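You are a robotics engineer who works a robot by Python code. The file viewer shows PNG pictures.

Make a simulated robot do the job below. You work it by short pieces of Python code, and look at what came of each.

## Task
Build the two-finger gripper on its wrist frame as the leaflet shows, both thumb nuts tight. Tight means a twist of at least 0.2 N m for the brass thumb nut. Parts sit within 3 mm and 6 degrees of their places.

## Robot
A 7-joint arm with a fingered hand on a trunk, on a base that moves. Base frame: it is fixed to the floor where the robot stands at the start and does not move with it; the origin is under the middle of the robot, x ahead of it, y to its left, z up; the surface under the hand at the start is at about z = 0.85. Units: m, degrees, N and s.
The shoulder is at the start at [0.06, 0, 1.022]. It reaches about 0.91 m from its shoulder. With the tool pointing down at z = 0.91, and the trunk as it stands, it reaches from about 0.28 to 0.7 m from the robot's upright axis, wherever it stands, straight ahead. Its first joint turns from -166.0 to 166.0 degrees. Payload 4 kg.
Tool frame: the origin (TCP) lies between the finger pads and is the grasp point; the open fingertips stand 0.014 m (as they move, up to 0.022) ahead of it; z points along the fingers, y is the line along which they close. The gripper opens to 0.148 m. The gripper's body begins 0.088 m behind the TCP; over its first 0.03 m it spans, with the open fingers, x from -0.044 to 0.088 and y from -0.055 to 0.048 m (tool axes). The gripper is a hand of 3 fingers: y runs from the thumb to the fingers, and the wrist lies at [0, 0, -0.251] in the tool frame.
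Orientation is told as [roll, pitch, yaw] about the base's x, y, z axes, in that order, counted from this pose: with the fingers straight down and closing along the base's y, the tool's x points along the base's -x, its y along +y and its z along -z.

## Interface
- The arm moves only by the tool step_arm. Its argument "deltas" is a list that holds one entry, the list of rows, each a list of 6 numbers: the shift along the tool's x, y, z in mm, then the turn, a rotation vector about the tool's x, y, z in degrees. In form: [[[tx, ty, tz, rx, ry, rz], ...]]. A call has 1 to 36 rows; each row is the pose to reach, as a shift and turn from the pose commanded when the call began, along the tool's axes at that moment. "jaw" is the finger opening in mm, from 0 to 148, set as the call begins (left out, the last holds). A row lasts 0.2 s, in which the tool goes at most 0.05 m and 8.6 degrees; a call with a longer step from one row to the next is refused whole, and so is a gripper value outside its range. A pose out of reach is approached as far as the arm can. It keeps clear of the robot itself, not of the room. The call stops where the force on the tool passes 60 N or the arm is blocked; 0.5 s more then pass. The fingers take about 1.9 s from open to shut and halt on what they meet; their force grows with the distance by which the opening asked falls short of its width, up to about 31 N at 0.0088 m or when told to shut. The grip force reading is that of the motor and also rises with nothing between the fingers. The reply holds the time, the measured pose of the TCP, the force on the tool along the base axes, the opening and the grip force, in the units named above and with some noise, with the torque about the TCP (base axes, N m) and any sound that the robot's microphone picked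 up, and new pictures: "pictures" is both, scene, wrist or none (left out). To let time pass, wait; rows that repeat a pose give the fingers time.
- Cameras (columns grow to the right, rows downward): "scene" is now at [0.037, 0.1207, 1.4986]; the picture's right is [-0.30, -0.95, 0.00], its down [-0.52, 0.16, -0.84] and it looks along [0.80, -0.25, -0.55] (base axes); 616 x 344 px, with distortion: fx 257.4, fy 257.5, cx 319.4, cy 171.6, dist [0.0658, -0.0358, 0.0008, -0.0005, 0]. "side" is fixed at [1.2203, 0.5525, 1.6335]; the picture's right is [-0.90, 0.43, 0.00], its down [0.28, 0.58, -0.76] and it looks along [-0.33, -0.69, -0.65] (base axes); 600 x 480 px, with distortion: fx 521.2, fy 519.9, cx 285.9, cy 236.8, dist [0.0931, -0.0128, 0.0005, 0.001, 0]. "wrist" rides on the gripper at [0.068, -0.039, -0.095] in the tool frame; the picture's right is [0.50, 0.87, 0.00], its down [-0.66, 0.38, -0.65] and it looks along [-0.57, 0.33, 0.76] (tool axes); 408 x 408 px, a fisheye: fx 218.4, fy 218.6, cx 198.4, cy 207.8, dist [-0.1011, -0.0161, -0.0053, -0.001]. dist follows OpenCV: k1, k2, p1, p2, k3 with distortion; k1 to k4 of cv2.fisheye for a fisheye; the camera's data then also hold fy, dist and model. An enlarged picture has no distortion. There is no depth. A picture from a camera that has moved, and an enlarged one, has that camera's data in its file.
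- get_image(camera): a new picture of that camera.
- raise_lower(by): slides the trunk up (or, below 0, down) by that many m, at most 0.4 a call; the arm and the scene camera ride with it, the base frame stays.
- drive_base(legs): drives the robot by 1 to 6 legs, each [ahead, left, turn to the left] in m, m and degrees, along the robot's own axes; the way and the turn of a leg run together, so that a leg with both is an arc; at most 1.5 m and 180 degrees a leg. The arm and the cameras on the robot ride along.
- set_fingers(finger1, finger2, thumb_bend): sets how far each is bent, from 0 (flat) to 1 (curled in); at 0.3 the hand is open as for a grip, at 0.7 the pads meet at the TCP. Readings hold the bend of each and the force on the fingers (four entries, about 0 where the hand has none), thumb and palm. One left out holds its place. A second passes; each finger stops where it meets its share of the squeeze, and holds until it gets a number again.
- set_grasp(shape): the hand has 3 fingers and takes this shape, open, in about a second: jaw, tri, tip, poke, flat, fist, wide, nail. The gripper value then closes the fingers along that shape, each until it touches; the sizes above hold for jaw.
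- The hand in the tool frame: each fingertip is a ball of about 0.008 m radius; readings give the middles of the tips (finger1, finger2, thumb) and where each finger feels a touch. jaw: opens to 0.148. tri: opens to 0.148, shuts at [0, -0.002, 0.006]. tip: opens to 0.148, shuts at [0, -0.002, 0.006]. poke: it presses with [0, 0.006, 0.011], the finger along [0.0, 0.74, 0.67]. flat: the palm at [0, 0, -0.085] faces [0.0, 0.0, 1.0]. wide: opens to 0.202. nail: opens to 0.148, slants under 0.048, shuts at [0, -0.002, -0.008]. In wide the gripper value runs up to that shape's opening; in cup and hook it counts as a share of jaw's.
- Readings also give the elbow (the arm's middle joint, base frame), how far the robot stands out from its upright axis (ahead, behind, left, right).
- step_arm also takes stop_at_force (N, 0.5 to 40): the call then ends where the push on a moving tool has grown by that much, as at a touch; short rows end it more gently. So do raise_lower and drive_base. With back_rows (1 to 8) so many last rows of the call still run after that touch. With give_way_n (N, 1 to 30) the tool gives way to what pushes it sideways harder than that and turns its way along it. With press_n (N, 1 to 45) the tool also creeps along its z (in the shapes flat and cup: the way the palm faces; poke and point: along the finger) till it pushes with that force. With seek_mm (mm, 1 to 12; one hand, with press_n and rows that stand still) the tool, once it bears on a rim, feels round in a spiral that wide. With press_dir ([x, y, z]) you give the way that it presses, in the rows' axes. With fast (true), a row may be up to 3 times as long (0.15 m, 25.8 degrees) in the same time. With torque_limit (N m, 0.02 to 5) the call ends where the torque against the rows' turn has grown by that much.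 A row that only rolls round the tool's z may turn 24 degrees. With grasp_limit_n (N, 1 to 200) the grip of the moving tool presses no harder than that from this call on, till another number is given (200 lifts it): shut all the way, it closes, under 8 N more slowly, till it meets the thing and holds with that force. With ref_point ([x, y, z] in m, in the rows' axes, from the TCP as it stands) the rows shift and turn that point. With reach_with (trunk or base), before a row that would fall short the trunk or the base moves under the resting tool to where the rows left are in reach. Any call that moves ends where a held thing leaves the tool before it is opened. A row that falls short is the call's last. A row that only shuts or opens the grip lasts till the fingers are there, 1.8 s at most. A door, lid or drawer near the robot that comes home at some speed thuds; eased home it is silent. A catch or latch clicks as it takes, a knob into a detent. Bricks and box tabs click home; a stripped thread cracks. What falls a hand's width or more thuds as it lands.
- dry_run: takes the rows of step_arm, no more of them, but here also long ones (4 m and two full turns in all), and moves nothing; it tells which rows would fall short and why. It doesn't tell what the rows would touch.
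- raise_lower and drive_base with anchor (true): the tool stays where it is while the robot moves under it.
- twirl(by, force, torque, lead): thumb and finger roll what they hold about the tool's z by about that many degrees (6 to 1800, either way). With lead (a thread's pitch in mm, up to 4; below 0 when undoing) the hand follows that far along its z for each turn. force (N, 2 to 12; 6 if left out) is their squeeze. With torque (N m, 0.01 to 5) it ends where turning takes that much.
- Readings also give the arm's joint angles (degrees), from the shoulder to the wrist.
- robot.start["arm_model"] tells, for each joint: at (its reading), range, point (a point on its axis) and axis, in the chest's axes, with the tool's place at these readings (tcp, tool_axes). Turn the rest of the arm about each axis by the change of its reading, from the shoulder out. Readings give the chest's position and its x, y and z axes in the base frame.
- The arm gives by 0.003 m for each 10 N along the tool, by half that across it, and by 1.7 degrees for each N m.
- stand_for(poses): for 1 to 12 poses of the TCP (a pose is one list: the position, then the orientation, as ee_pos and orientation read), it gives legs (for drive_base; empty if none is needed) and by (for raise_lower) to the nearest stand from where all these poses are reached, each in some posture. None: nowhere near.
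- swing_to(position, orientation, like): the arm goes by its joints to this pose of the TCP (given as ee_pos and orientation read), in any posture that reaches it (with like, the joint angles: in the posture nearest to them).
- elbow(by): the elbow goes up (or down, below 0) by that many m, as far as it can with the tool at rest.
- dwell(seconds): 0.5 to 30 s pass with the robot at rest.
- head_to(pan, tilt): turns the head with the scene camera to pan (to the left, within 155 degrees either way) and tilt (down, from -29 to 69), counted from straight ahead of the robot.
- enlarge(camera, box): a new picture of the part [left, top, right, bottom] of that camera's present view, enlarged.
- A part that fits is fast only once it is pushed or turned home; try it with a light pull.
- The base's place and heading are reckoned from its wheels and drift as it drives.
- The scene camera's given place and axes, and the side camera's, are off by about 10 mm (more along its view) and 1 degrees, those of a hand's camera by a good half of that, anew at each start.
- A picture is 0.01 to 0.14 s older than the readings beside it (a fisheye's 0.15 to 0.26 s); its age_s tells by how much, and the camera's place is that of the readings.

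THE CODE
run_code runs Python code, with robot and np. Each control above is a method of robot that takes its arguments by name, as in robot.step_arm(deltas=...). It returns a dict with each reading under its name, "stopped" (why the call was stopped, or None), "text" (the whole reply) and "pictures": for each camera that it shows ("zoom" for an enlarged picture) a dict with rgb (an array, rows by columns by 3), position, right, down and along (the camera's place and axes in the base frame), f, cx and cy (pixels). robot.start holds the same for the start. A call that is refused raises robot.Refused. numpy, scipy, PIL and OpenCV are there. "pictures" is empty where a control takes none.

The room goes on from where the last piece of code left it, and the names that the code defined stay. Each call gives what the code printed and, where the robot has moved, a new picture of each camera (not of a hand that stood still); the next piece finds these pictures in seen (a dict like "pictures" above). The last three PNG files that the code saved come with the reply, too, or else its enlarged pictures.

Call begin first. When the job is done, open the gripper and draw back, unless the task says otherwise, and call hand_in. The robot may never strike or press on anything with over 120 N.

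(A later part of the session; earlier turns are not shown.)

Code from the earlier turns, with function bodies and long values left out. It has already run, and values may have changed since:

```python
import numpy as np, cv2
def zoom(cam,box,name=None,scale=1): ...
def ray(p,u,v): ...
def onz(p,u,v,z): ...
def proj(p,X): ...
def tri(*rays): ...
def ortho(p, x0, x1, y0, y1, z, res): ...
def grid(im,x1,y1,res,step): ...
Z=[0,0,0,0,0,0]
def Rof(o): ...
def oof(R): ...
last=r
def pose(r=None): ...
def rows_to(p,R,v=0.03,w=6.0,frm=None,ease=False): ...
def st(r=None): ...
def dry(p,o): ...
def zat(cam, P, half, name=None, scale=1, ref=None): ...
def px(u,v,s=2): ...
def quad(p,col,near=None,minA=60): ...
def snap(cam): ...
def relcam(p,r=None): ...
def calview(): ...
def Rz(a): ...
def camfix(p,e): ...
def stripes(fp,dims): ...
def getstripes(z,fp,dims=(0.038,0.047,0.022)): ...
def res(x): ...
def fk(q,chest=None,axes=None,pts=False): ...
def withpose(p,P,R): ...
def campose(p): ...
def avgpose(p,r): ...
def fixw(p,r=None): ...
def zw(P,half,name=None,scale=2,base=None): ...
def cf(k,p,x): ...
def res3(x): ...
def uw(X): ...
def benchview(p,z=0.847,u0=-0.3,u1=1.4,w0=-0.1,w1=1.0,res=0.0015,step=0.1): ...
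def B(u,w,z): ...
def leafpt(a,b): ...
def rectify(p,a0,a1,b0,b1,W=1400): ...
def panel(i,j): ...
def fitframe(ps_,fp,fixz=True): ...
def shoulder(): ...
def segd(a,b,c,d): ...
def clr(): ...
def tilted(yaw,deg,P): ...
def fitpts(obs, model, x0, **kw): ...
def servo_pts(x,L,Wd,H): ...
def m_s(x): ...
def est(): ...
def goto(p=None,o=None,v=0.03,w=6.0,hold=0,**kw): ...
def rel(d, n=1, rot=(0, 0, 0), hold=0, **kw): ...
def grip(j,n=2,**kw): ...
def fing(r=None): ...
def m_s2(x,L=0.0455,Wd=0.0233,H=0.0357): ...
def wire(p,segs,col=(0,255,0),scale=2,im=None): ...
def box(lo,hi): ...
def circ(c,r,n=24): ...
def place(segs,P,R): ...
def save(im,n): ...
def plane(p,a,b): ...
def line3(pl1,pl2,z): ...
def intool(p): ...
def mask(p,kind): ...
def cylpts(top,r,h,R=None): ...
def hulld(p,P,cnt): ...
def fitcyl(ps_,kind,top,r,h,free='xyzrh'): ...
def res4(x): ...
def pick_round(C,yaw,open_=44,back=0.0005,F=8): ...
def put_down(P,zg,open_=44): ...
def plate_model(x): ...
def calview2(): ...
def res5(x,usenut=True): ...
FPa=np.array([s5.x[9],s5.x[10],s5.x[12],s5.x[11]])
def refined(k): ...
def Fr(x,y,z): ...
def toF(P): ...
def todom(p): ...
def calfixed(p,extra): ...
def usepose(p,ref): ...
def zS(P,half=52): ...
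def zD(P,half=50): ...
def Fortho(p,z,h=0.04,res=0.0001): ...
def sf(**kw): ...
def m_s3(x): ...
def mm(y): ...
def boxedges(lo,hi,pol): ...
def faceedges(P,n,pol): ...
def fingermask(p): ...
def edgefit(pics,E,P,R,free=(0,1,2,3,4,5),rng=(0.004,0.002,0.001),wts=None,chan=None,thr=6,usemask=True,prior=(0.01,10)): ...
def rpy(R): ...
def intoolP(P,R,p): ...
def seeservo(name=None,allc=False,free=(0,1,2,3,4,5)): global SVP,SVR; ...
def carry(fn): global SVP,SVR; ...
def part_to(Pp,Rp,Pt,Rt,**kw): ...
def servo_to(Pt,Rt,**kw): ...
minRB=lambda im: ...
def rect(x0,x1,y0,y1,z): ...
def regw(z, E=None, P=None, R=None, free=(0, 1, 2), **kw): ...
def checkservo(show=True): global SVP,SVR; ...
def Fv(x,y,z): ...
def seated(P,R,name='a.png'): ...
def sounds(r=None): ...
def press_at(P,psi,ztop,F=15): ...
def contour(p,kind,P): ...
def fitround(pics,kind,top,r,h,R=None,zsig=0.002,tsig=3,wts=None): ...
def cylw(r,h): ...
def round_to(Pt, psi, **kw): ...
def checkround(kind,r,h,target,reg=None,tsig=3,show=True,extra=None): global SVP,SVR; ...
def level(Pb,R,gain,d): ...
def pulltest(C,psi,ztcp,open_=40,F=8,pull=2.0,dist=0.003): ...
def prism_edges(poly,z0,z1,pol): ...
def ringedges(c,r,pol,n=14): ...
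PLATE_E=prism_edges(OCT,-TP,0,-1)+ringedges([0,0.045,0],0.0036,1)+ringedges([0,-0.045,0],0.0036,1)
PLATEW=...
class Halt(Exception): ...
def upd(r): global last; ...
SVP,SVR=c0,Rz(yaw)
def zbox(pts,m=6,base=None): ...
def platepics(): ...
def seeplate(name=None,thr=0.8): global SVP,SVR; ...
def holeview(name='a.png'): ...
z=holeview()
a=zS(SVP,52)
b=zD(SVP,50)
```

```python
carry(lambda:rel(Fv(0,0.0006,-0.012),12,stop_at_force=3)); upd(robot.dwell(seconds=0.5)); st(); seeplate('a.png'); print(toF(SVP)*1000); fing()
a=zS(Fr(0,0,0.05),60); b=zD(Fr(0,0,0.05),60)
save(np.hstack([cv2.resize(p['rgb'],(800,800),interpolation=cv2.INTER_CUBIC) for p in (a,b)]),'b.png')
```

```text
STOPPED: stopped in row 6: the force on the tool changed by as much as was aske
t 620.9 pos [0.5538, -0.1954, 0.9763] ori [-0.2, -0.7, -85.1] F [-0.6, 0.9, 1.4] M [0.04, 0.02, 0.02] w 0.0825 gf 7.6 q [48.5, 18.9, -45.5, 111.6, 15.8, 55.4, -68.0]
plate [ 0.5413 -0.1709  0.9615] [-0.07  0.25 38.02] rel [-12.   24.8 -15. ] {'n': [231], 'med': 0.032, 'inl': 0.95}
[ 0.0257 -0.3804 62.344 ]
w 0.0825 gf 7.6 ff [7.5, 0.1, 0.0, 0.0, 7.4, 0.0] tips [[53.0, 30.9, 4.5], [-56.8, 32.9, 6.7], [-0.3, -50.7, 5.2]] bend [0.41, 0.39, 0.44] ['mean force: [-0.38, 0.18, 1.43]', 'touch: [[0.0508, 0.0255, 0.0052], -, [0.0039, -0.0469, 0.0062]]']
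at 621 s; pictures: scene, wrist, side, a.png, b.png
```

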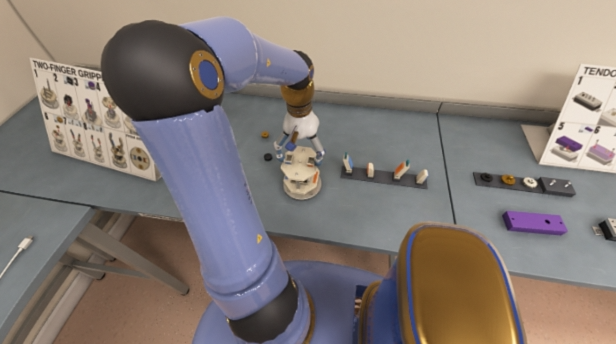

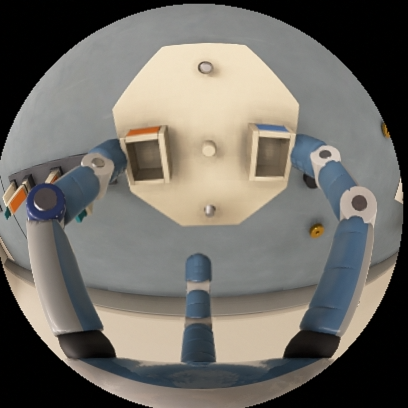

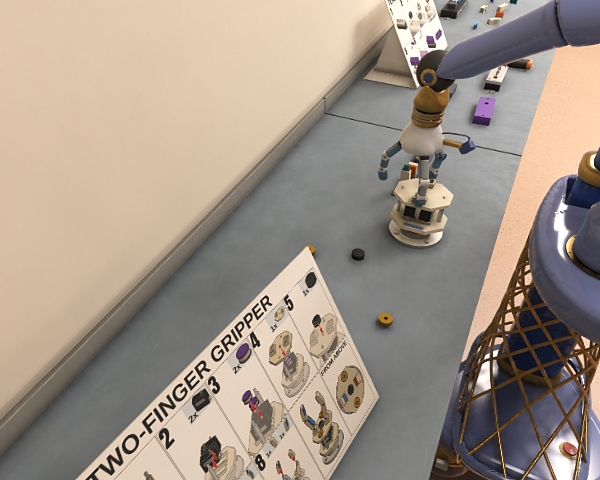

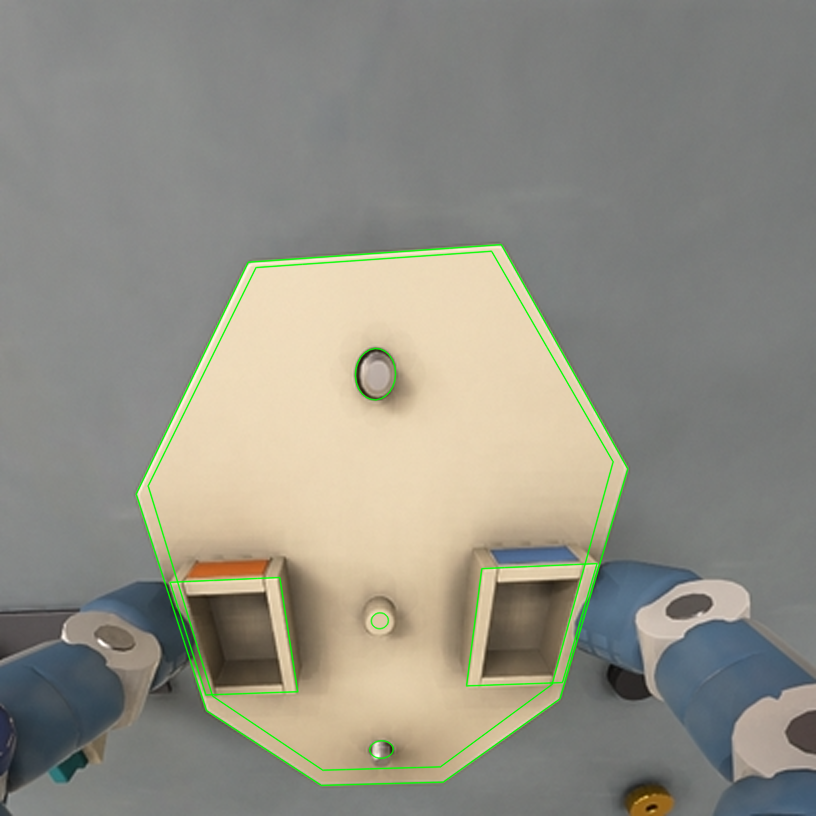

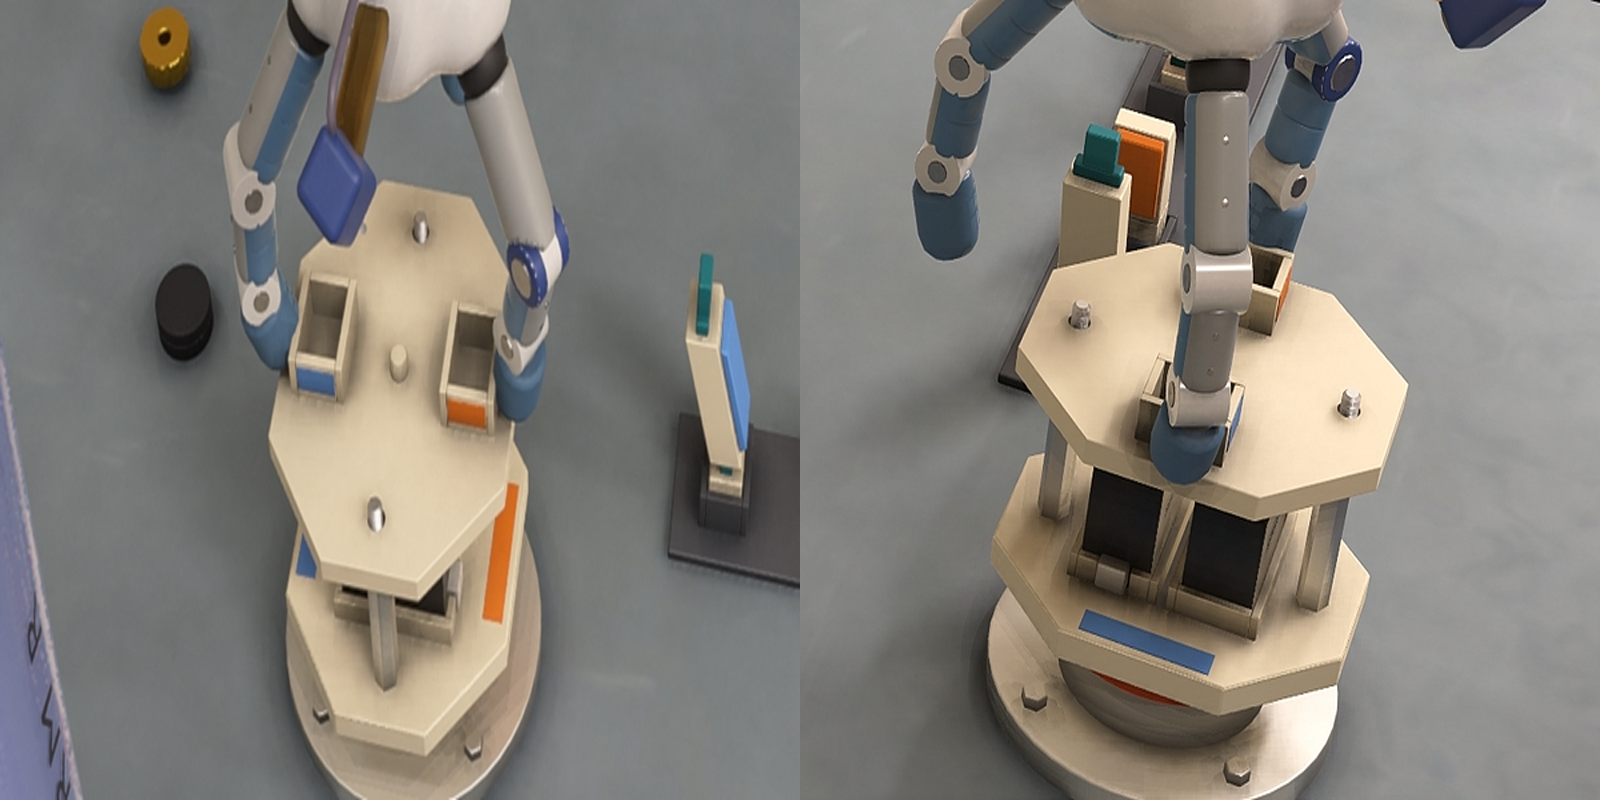

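```python
z0=est()[0][2]
carry(lambda:upd(robot.step_arm(deltas=[[Z]*8],press_n=4))); print(est()[0][2]-z0); st(); seeplate(); print(toF(SVP)*1000)
rel([0,0,0.001],1); st()
sf(finger1=0.36,thumb_bend=0.38); fing()
rel([0,0,0.03],6); st()
seeplate('a.png'); print(toF(SVP)*1000)
a=zS(SVP,52); b=zD(SVP,50)
for pics in ([a,b],):
    P,R,i=edgefit(pics,PLATE_E,SVP,SVR); print((toF(P)*1000).round(2),rpy(Rz(-FPa[3])@R).round(2),i)
a=zS(Fr(0,0,0.05),60); b=zD(Fr(0,0,0.05),60)
save(np.hstack([cv2.resize(p['rgb'],(800,800),interpolation=cv2.INTER_CUBIC) for p in (a,b)]),'b.png')
```

```text
-0.00020370355627752357
t 622.6 pos [0.5537, -0.1955, 0.9761] ori [-0.2, -0.6, -85.1] F [-0.1, 0.1, 3.2] M [0.11, -0.01, -0.05] w 0.0825 gf 8.1 q [48.6, 19.0, -45.5, 111.6, 15.9, 55.5, -68.0]
plate [ 0.5413 -0.1709  0.9614] [-0.05  0.23 38.04] rel [-12.   24.8 -14.8] {'n': [228], 'med': 0.031, 'inl': 0.96}
[ 0.0054 -0.3617 62.3146]
t 623.2 pos [0.5541, -0.1951, 0.9763] ori [-0.2, -0.6, -85.1] F [-0.6, 0.7, 1.2] M [0.02, -0.02, -0.03] w 0.0825 gf 7.1 q [48.4, 18.9, -45.5, 111.6, 15.8, 55.4, -67.9]
w 0.1044 gf 0.0 ff [0.1, 0.0, 0.0, 0.0, 0.0, 0.0] tips [[61.4, 34.8, 5.7], [-56.8, 32.9, 6.7], [-0.3, -66.8, 6.3]] bend [0.36, 0.39, 0.38] ['mean force: [0.32, 0.06, 0.08]']
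t 625.8 pos [0.5538, -0.1946, 1.0056] ori [-0.2, -0.7, -85.1] F [-1.0, 0.0, -0.8] M [-0.04, -0.03, 0.0] w 0.1044 gf 0.0 q [47.0, 16.1, -46.6, 109.1, 13.0, 59.7, -65.5]
plate [ 0.5405 -0.1701  0.9636] [-0.01 -0.01 37.67] rel [-12.9  24.6 -41.6] {'n': [245], 'med': 0.022, 'inl': 0.98}
[-0.1621  0.7411 64.4877]
[-0.1   0.89 62.16] [-0.01  0.15 -0.01] {'n': [217, 216], 'med': 0.111, 'inl': 0.84}
at 626 s; pictures: scene, wrist, side, a.png, b.png
```

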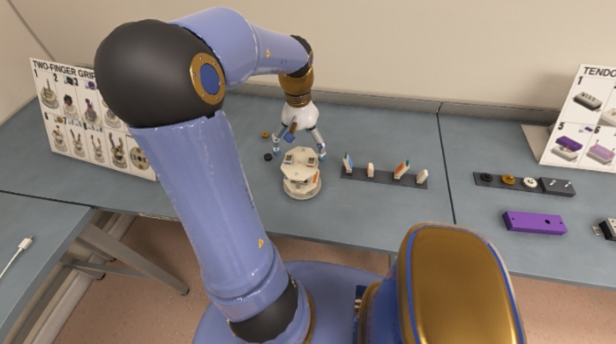

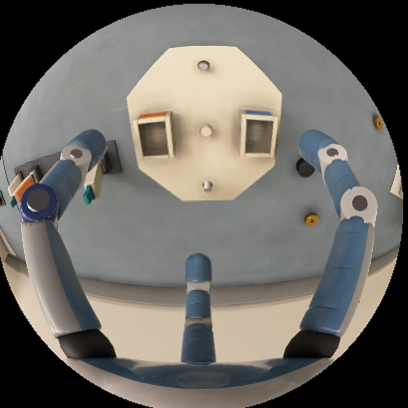

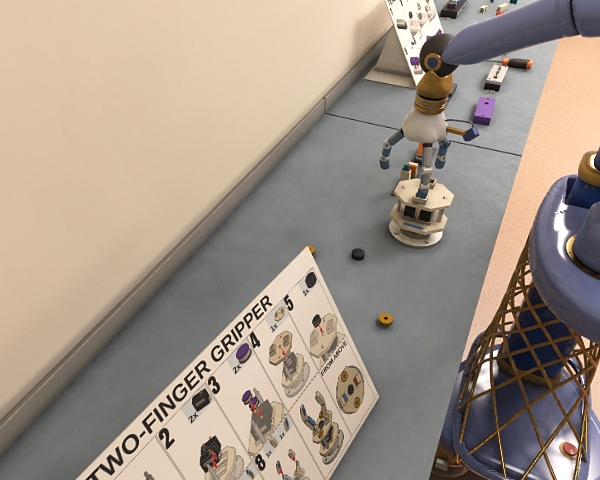

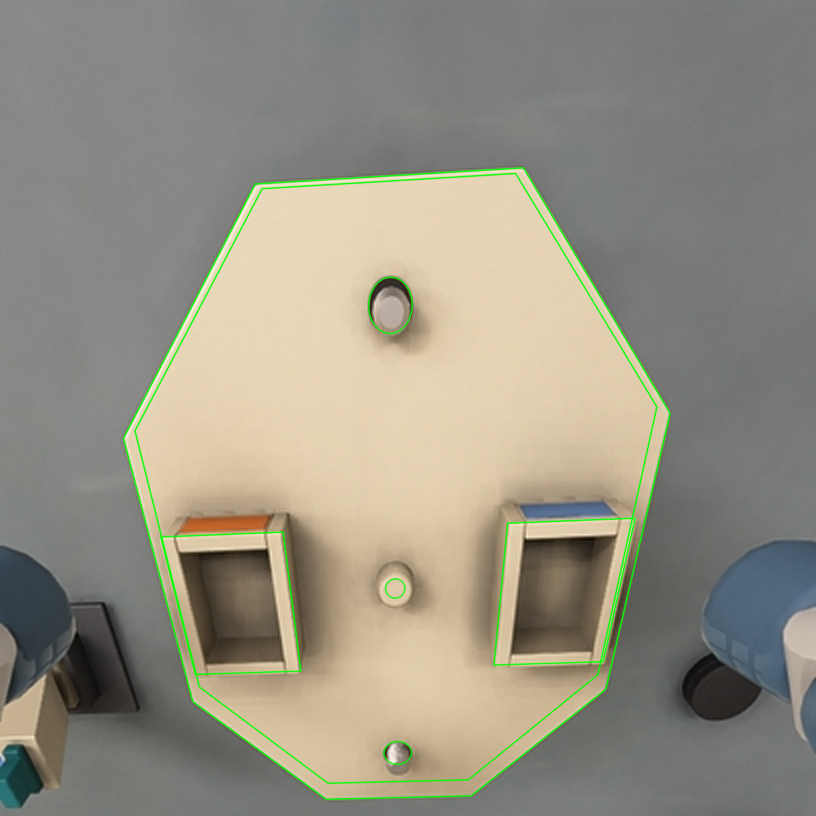

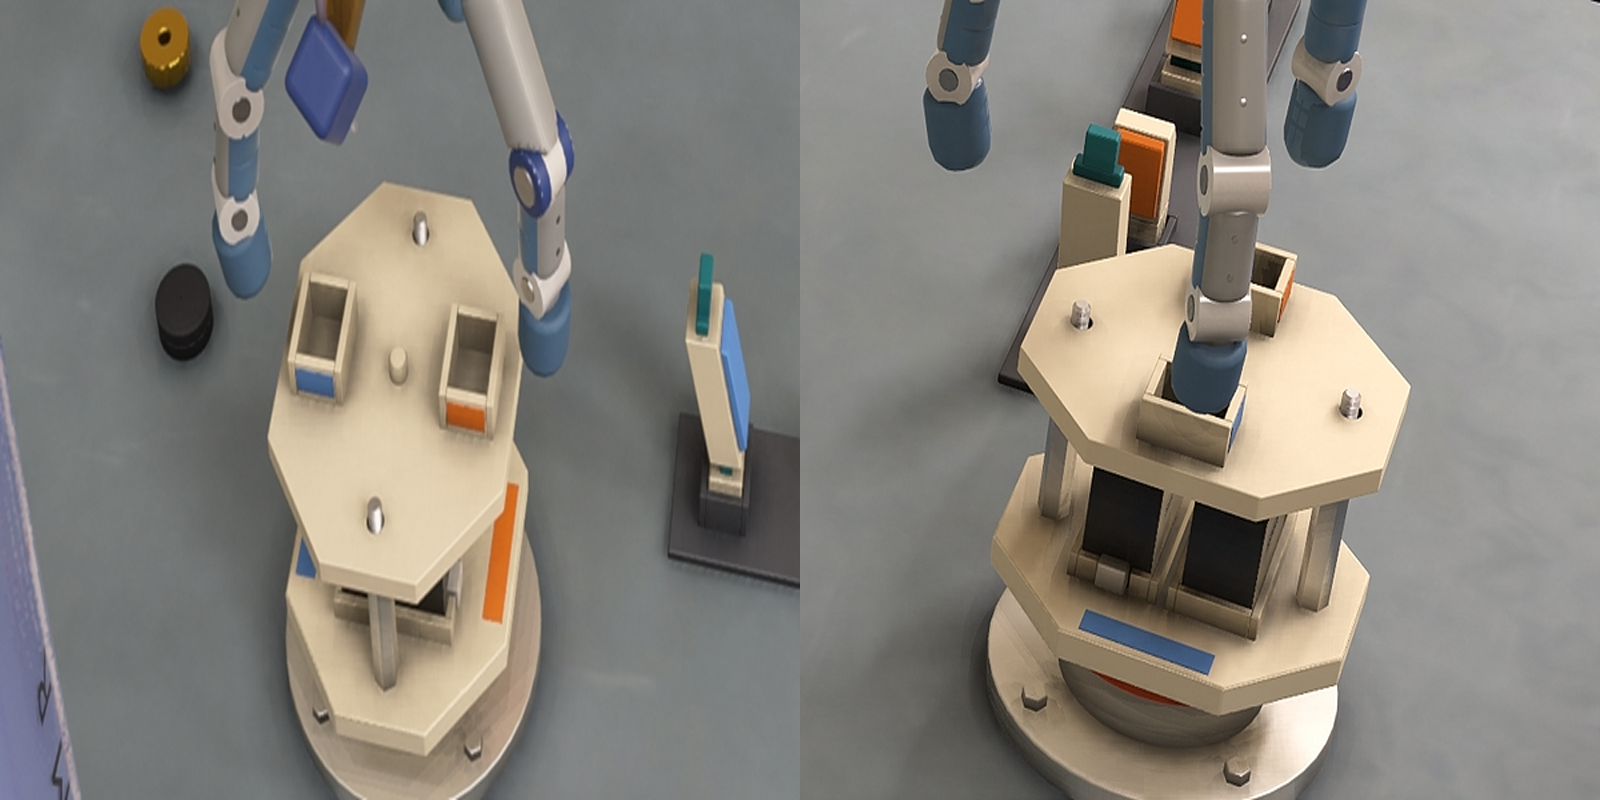

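```python
PLP=Fr(-0.0001,0.0008,0.0622); PLR=Rz(FPa[3])
C=B(0.455,0.56,0.862); psi=FPa[3]-210
def hd(a): return np.array([np.cos(np.radians(a)),np.sin(np.radians(a)),0])
T=C-0.0127*hd(psi+210)
print(dry([T[0],T[1],0.865],[0,0,psi]))
```

```text
every row is in reach
fingertips at the last pose, as now bent (base frame): [[0.76, -0.193, 0.86], [0.642, -0.207, 0.859], [0.686, -0.1, 0.859]]
at 626 s; pictures: scene, wrist, side
```

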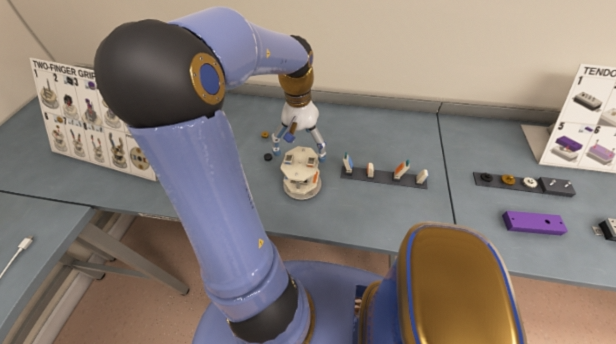

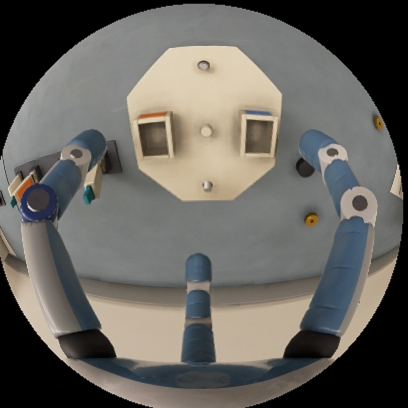

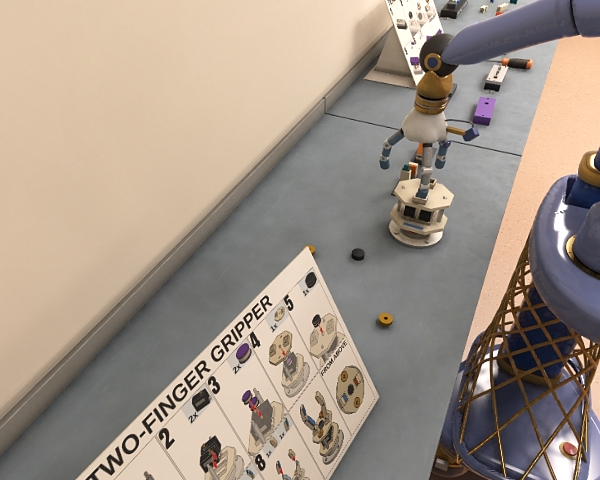

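```python
psi=-130; T=C-0.0127*hd(psi+210)
rel([0,0,0.015],2)
goto([T[0],T[1],1.02],[0,0,psi],v=0.03,w=7)
for k in range(3): sf(finger1=0.57,thumb_bend=0.57)
fing()
goto([T[0],T[1],0.895],[0,0,psi],v=0.02,stop_at_force=3); upd(robot.dwell(seconds=0.5)); st()
z=zw(C,40); a=zS(C); b=zD(C)
for pics in ([z],[z,a,b]):
    x,m=fitcyl(pics,'black',C,0.014,0.012,'xy' if len(pics)==1 else 'xyzrh'); print(x,m)
x,m=fitcyl([z],'black',C,0.014,0.012,'xy')
save(np.hstack([wire(z,place(cylw(0.014,0.012),x[:3],np.eye(3)),scale=2),cv2.resize(np.clip(z['rgb']*2.5,0,255).astype(np.uint8),None,fx=2,fy=2)]),'a.png')
```

```text
w 0.0436 gf 0.0 ff [0.0, 0.0, 0.0, 0.0, 0.0, 0.1] tips [[28.6, 17.3, 6.5], [-56.8, 32.9, 6.7], [-0.7, -34.1, 6.3]] bend [0.56, 0.39, 0.56] ['mean force: [-0.04, 0.12, 0.18]']
t 637.4 pos [0.7015, -0.1703, 0.8939] ori [0.1, -0.3, -129.9] F [-0.2, -0.5, 0.4] M [0.0, 0.01, -0.03] w 0.0436 gf 0.0 q [42.3, 42.8, -43.4, 93.9, 33.5, 57.0, -18.5]
[ 0.7053 -0.1548  0.862   0.014   0.012 ] 0.9525556584051245
[ 0.7052 -0.1542  0.8634  0.0137  0.0105] 0.5627081397085192
at 637 s; pictures: scene, wrist, side, a.png
```

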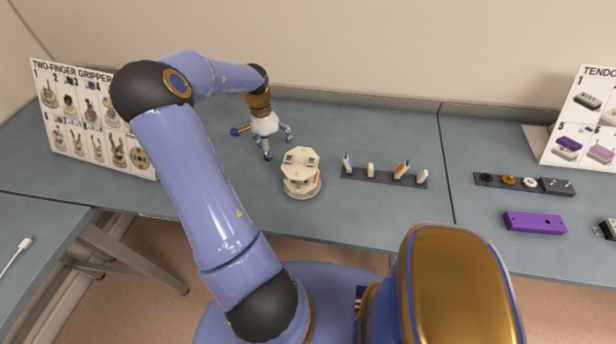

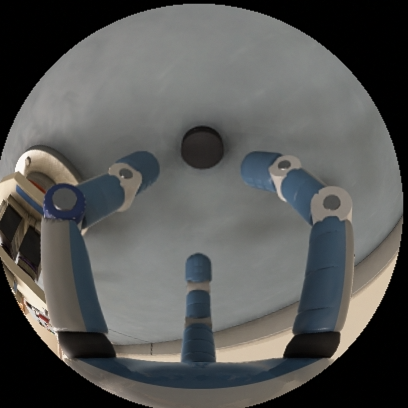

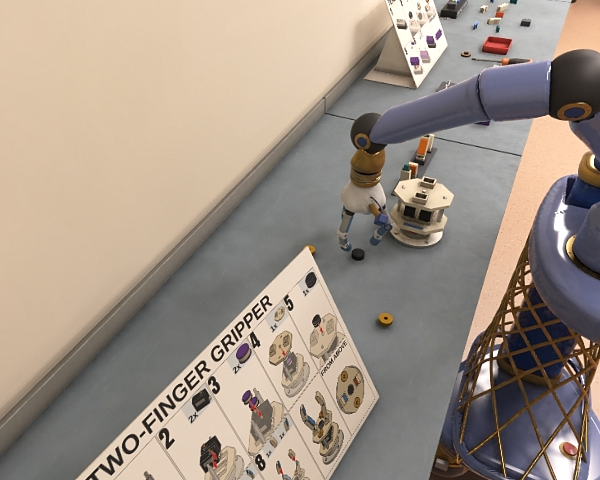

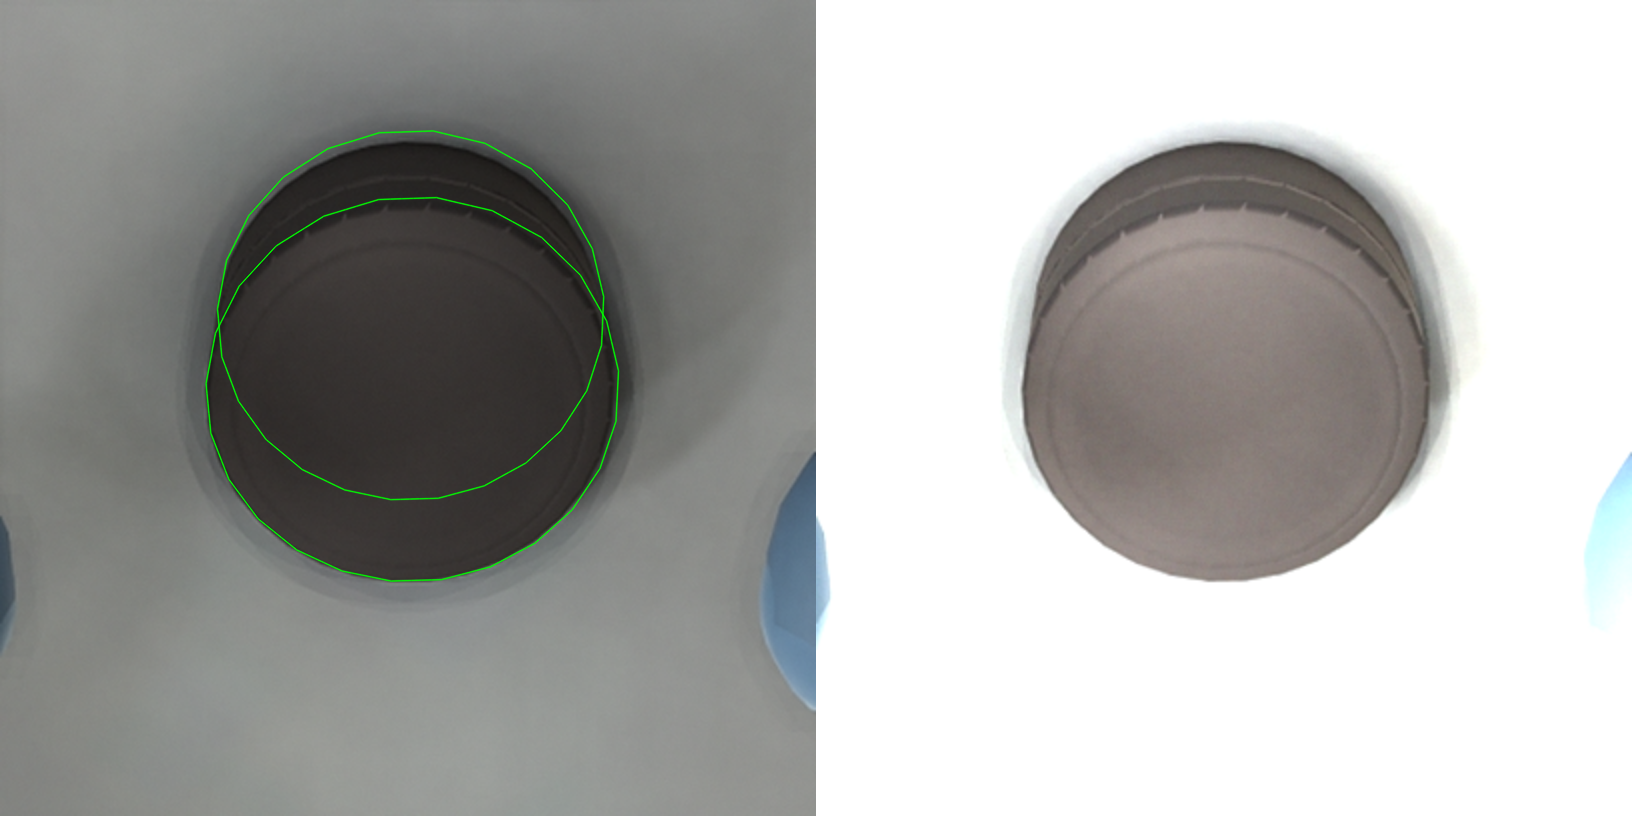

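```python
C=np.array([0.7053,-0.1546,0.8620]); T=C-0.0123*hd(psi+210)
goto([T[0],T[1],0.876],[0,0,psi],v=0.008,stop_at_force=2)
P,_=est(); print(T-P)
rel([T[0]-P[0],T[1]-P[1],-0.016],10,stop_at_force=1.5); st(); zt=est()[0][2]
rel([0,0,0.001],1); st()
sf(finger1=0.6,thumb_bend=0.6); fing()
z=zw(C,60,'a.png'); x,m=fitcyl([z],'black',C,0.0137,0.011,'xy'); 
Pt,Rt=est(); tp=np.array(last['fingertips']); mid=Pt+Rt@(tp[0]+tp[2])/2
print(x,m,'cap in tool',Rt.T@(x[:3]-Pt)*1000,'mid',(tp[0]+tp[2])/2*1000)
```

```text
[ 0.0006  0.0001 -0.0146]
STOPPED: stopped in row 9: the force on the tool changed by as much as was aske
t 640.9 pos [0.7055, -0.1674, 0.8646] ori [0.1, 0.3, -130.0] F [0.3, 0.4, 2.0] M [0.0, -0.07, -0.03] w 0.0432 gf 0.9 q [43.7, 45.5, -40.9, 94.6, 35.8, 53.5, -19.7]
t 641.5 pos [0.7043, -0.1672, 0.8651] ori [0.1, 0.3, -130.0] F [0.0, -0.2, 0.1] M [0.01, 0.02, -0.02] w 0.0441 gf 0.0 q [43.6, 45.4, -41.0, 94.7, 35.7, 53.6, -19.6]
w 0.0314 gf 0.1 ff [0.0, 0.1, 0.0, 0.1, 0.1, 0.1] tips [[22.3, 14.5, 6.0], [-56.8, 32.9, 6.7], [-0.3, -26.6, 5.8]] bend [0.6, 0.39, 0.6] ['mean force: [0.02, -0.08, 0.24]']
[ 0.705  -0.1556  0.862   0.0137  0.011 ] 0.6210849902672635 cap in tool [ 9.5316 -6.742   3.9325] mid [11.   -6.05  5.9 ]
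at 642 s; pictures: scene, wrist, side, a.png
```

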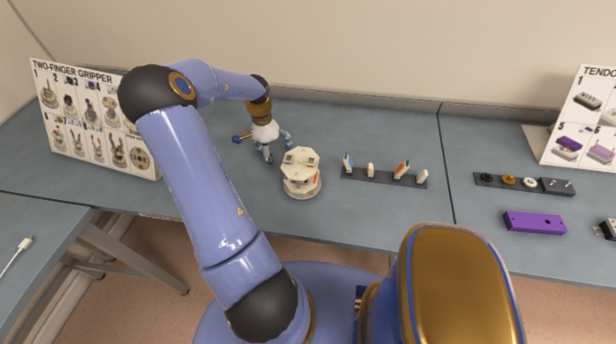

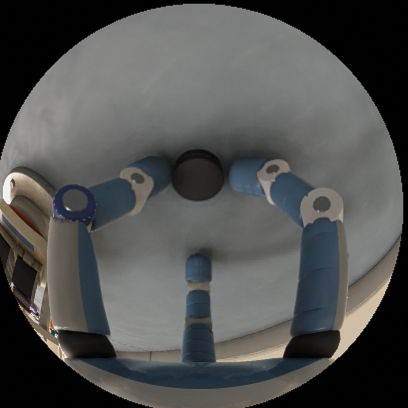

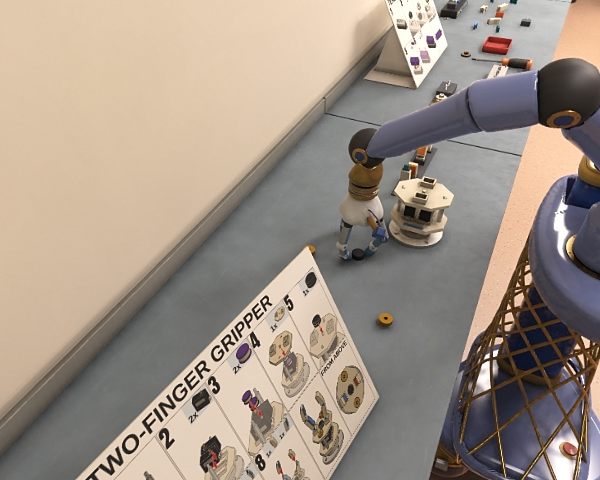

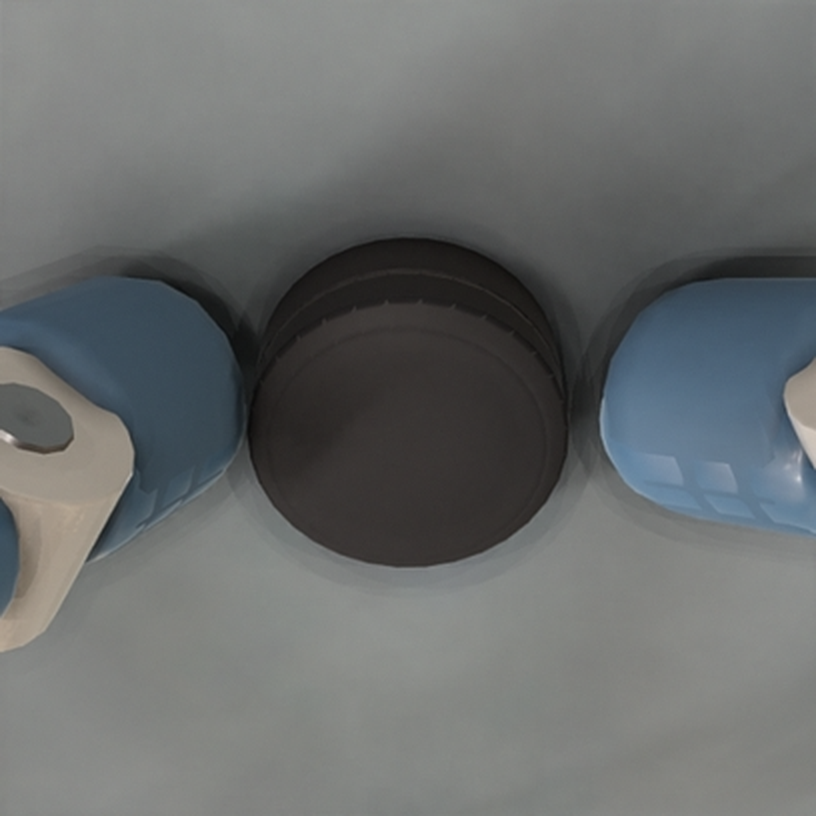

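```python
sf(finger1=0.64,thumb_bend=0.63); fing()
upd(robot.dwell(seconds=1)); fing()
def seeround(kind,r,h,name=None):
    global SVP,SVR
    z=zw(SVP-[0,0,h/2],45); P,R,i=fitround([z],kind,SVP,r,h,SVR,zsig=0.001,tsig=2)
    print('part',P,'axis',R[:,2].round(3),'in tool',(z['R'].T@(P-z['tcp'])*1000).round(2),i)
    SVP,SVR=P,R
    if name: save(wire(z,place(cylw(r,h),P,R),scale=2),name)
SVP=np.array([0.705,-0.1556,0.862]); SVR=np.eye(3)
seeround('black',0.0137,0.011)
carry(lambda:rel([0,0,0.005],4)); upd(robot.dwell(seconds=1)); fing(); seeround('black',0.0137,0.011)
upd(robot.dwell(seconds=3)); fing(); seeround('black',0.0137,0.011,'a.png')
```

```text
w 0.0237 gf 6.4 ff [6.4, 0.1, 0.0, 0.0, 6.1, 0.1] tips [[19.3, 12.6, 6.5], [-56.8, 32.9, 6.7], [0.6, -21.0, 6.5]] bend [0.61, 0.39, 0.63] ['mean force: [-0.07, 0.06, 0.43]', 'touch: [[0.0171, 0.0074, 0.0073], -, [0.0029, -0.0161, 0.0055]]']
w 0.0237 gf 6.6 ff [6.6, 0.0, 0.0, 0.0, 6.0, 0.0] tips [[20.3, 12.0, 7.4], [-56.8, 32.9, 6.7], [0.6, -21.0, 6.5]] bend [0.61, 0.39, 0.62] ['mean force: [-0.02, -0.47, 0.5]', 'touch: [[0.0168, 0.0069, 0.0075], -, [0.0034, -0.0156, 0.0058]]']
part [ 0.7071 -0.1573  0.8634] axis [ 0.003 -0.015  1.   ] in tool [ 9.68 -4.17  2.71] {'n': [168], 'med': 0.037}
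w 0.0237 gf 6.2 ff [6.1, 0.0, 0.0, 0.0, 6.0, 0.0] tips [[20.3, 12.0, 7.4], [-56.8, 32.9, 6.7], [0.6, -21.0, 6.5]] bend [0.61, 0.39, 0.62] ['mean force: [-0.22, -0.16, -0.22]', 'touch: [[0.0185, 0.007, 0.0069], -, [0.0035, -0.0157, 0.006]]']
part [ 0.7081 -0.1555  0.8703] axis [ 0.075 -0.102  0.992] in tool [10.77 -3.9   1.31] {'n': [187], 'med': 0.063}
w 0.0237 gf 6.2 ff [6.1, 0.0, 0.0, 0.0, 6.1, 0.0] tips [[20.3, 12.0, 7.4], [-56.8, 32.9, 6.7], [0.6, -21.0, 6.5]] bend [0.61, 0.39, 0.62] ['mean force: [0.13, -0.05, -0.05]', 'touch: [[0.0185, 0.007, 0.0068], -, [0.0025, -0.0159, 0.0059]]']
part [ 0.7078 -0.1557  0.8699] axis [ 0.051 -0.091  0.995] in tool [10.42 -3.94  1.76] {'n': [181], 'med': 0.063}
at 650 s; pictures: scene, wrist, side, a.png
```

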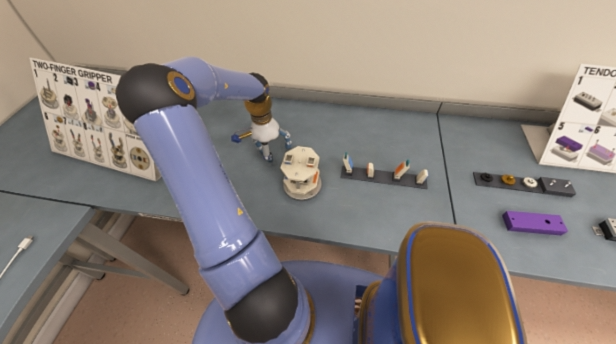

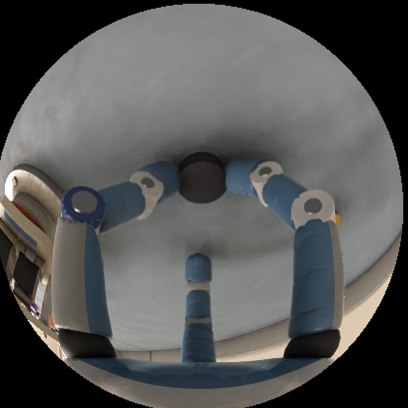

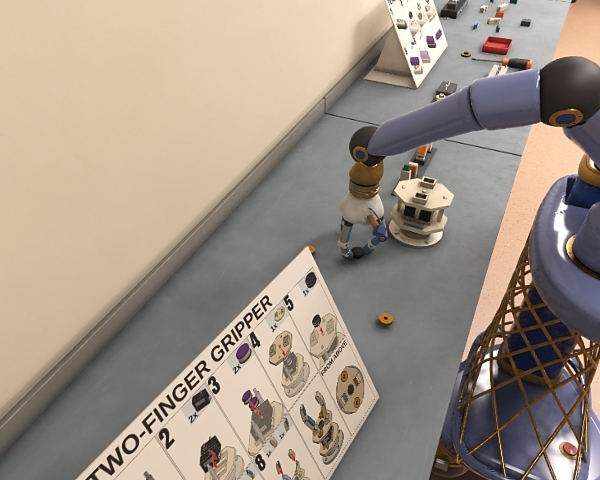

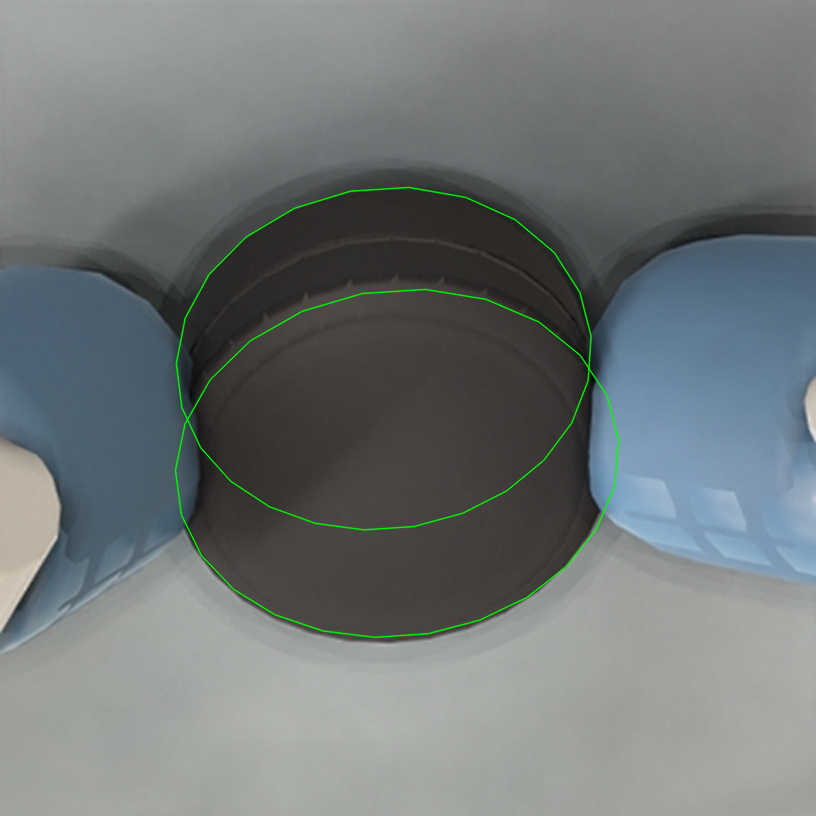

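```python
SVR=np.eye(3); SVP=SVP+[0,0,-0.001]
carry(lambda:goto([*est()[0][:2],1.01],None,v=0.015)); fing()
psi=FPa[3]-210
round_to(PLP+[0,0,0.045],psi,v=0.012,w=3); st(); fing()
upd(robot.dwell(seconds=0.5))
zz=zw(PLP,110); a=zS(PLP+[0,0,0.03],52); b=zD(PLP+[0,0,0.03],50)
save(wire(zz,place(PLATEW,PLP,PLR),scale=2),'a.png')
save(np.hstack([cv2.resize(np.clip(p['rgb']*1.3,0,255).astype(np.uint8),None,fx=2,fy=2,interpolation=cv2.INTER_CUBIC)[:688] for p in (a,b)]),'b.png')
```

```text
w 0.0237 gf 6.0 ff [6.1, 0.0, 0.0, 0.0, 6.1, 0.0] tips [[20.3, 12.0, 7.4], [-56.8, 32.9, 6.7], [0.6, -21.0, 6.5]] bend [0.61, 0.39, 0.62] ['touch: [[0.0174, 0.0075, 0.0065], -, [0.0026, -0.0155, 0.006]]']
t 655.4 pos [0.529, -0.1735, 1.007] ori [0.2, -0.3, -172.4] F [0.3, 0.5, 0.3] M [0.03, 0.0, 0.0] w 0.0237 gf 5.9 q [26.8, 16.6, -69.9, 114.6, 17.5, 60.8, 16.2]
w 0.0237 gf 5.9 ff [6.1, 0.0, 0.0, 0.0, 6.1, 0.1] tips [[20.3, 12.0, 7.4], [-56.8, 32.9, 6.7], [0.0, -21.3, 4.9]] bend [0.61, 0.39, 0.62] ['touch: [[0.0177, 0.0072, 0.007], -, [0.0028, -0.0158, 0.0056]]']
at 656 s; pictures: scene, wrist, side, a.png
```

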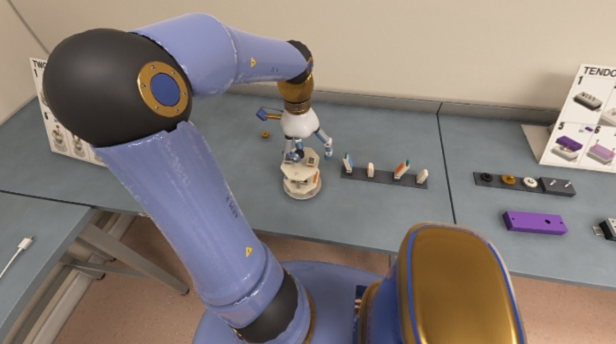

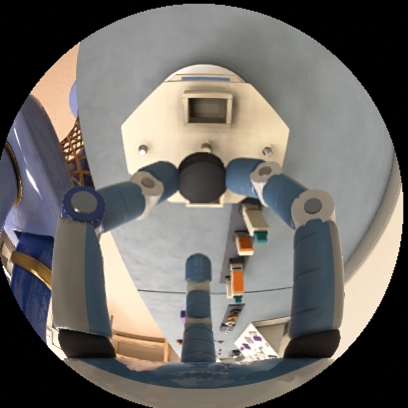

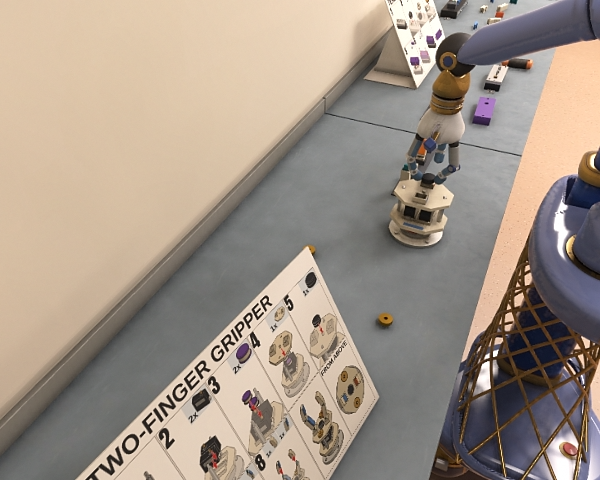

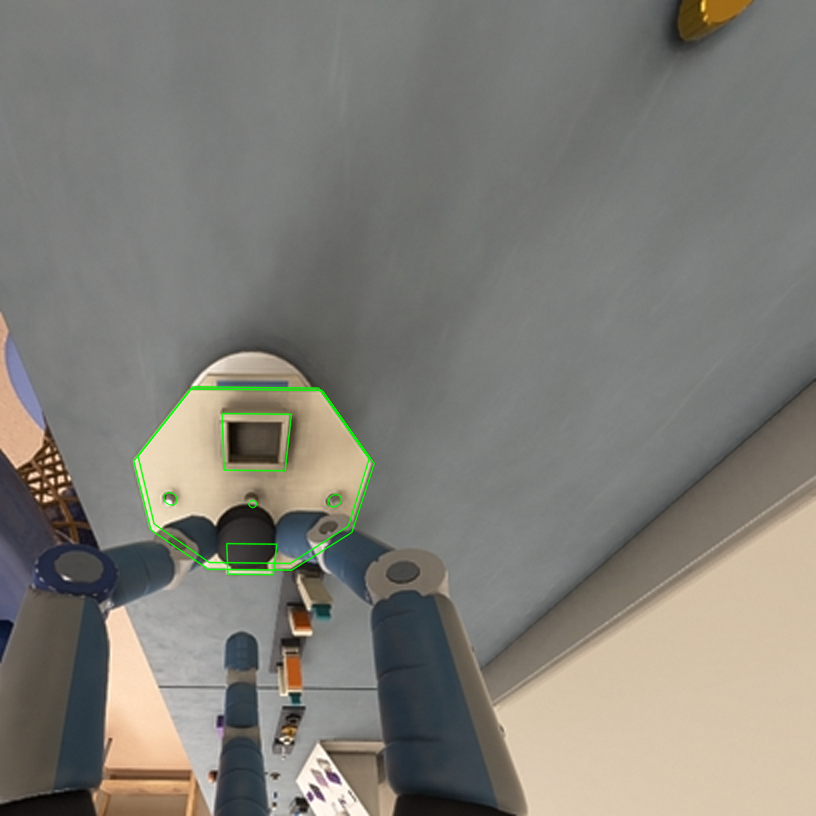

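```python
print(a['rgb'].shape,b['rgb'].shape)
def regp(z):
    return regw(z,PLATE_E,PLP,PLR,thr=6)
def zplate():
    pts=np.array([a for a,b in place(PLATEW,PLP,PLR)]); return zbox(pts)
def checkround2(kind,r,h,target,tsig=3,extra=None):
    global SVP,SVR
    upd(robot.dwell(seconds=0.5))
    zz=zplate(); zr=regp(zz); d=zr['position']-zz['position']
    z=zw(SVP-[0,0,0.006],45); z['position']=z['position']+d; z['tcp']=z['tcp']+d
    a=zS(SVP); b=zD(SVP)
    P,R,i=fitround([z],kind,SVP+d,r,h,SVR,zsig=0.001,tsig=0.5); print('wrist',((toF(P)-toF(target))*1000).round(2),Rz(-FPa[3])@R[:,2],i)
    P,R,i=fitround([z,a,b],kind,SVP+d,r,h,SVR,tsig=tsig,wts=[1,0.6,0.6]); print('all  ',((toF(P)-toF(target))*1000).round(2),'axis',Rz(-FPa[3])@R[:,2],i,'bottom',((toF(P-R[:,2]*h)-toF(target))*1000).round(2))
    SVP,SVR=P-d,R
    ims=[];raw=[]
    for p in (z,a,b):
        sc=2 if p is z else 4; im=wire(p,place(cylw(r,h),P,R),scale=sc); im=wire(p,circ(target,0.002)+(extra or []),(255,0,255),sc,im)
        u,v=(proj(p,P-[0,0,0.008])[0]*sc).astype(int); im=cv2.copyMakeBorder(im,400,400,400,400,0); ims.append(im[v+100:v+700,u+130:u+670])
        im=cv2.resize(np.clip(255*(p['rgb']/255.)**0.7,0,255).astype(np.uint8),None,fx=sc,fy=sc,interpolation=cv2.INTER_CUBIC); im=cv2.copyMakeBorder(im,400,400,400,400,0); raw.append(im[v+100:v+700,u+130:u+670])
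    save(np.vstack([np.hstack(ims),np.hstack(raw)]),'a.png')
    return P,R
P,R=checkround2('black',0.0137,0.011,PLP)
```

```text
(346, 616, 3) (479, 600, 3)
reg [ 0.5  -0.06  1.27] {'n': [159], 'med': 0.032, 'inl': 0.92}
wrist [-0.19  2.81 44.3 ] [ 0.0092 -0.0046  0.9999] {'n': [213], 'med': 0.047}
all   [-0.44  2.56 43.24] axis [ 0.0657 -0.0475  0.9967] {'n': [213, 37, 64], 'med': 0.114} bottom [-1.16  3.08 32.28]
at 656 s; pictures: scene, wrist, side, a.png
```

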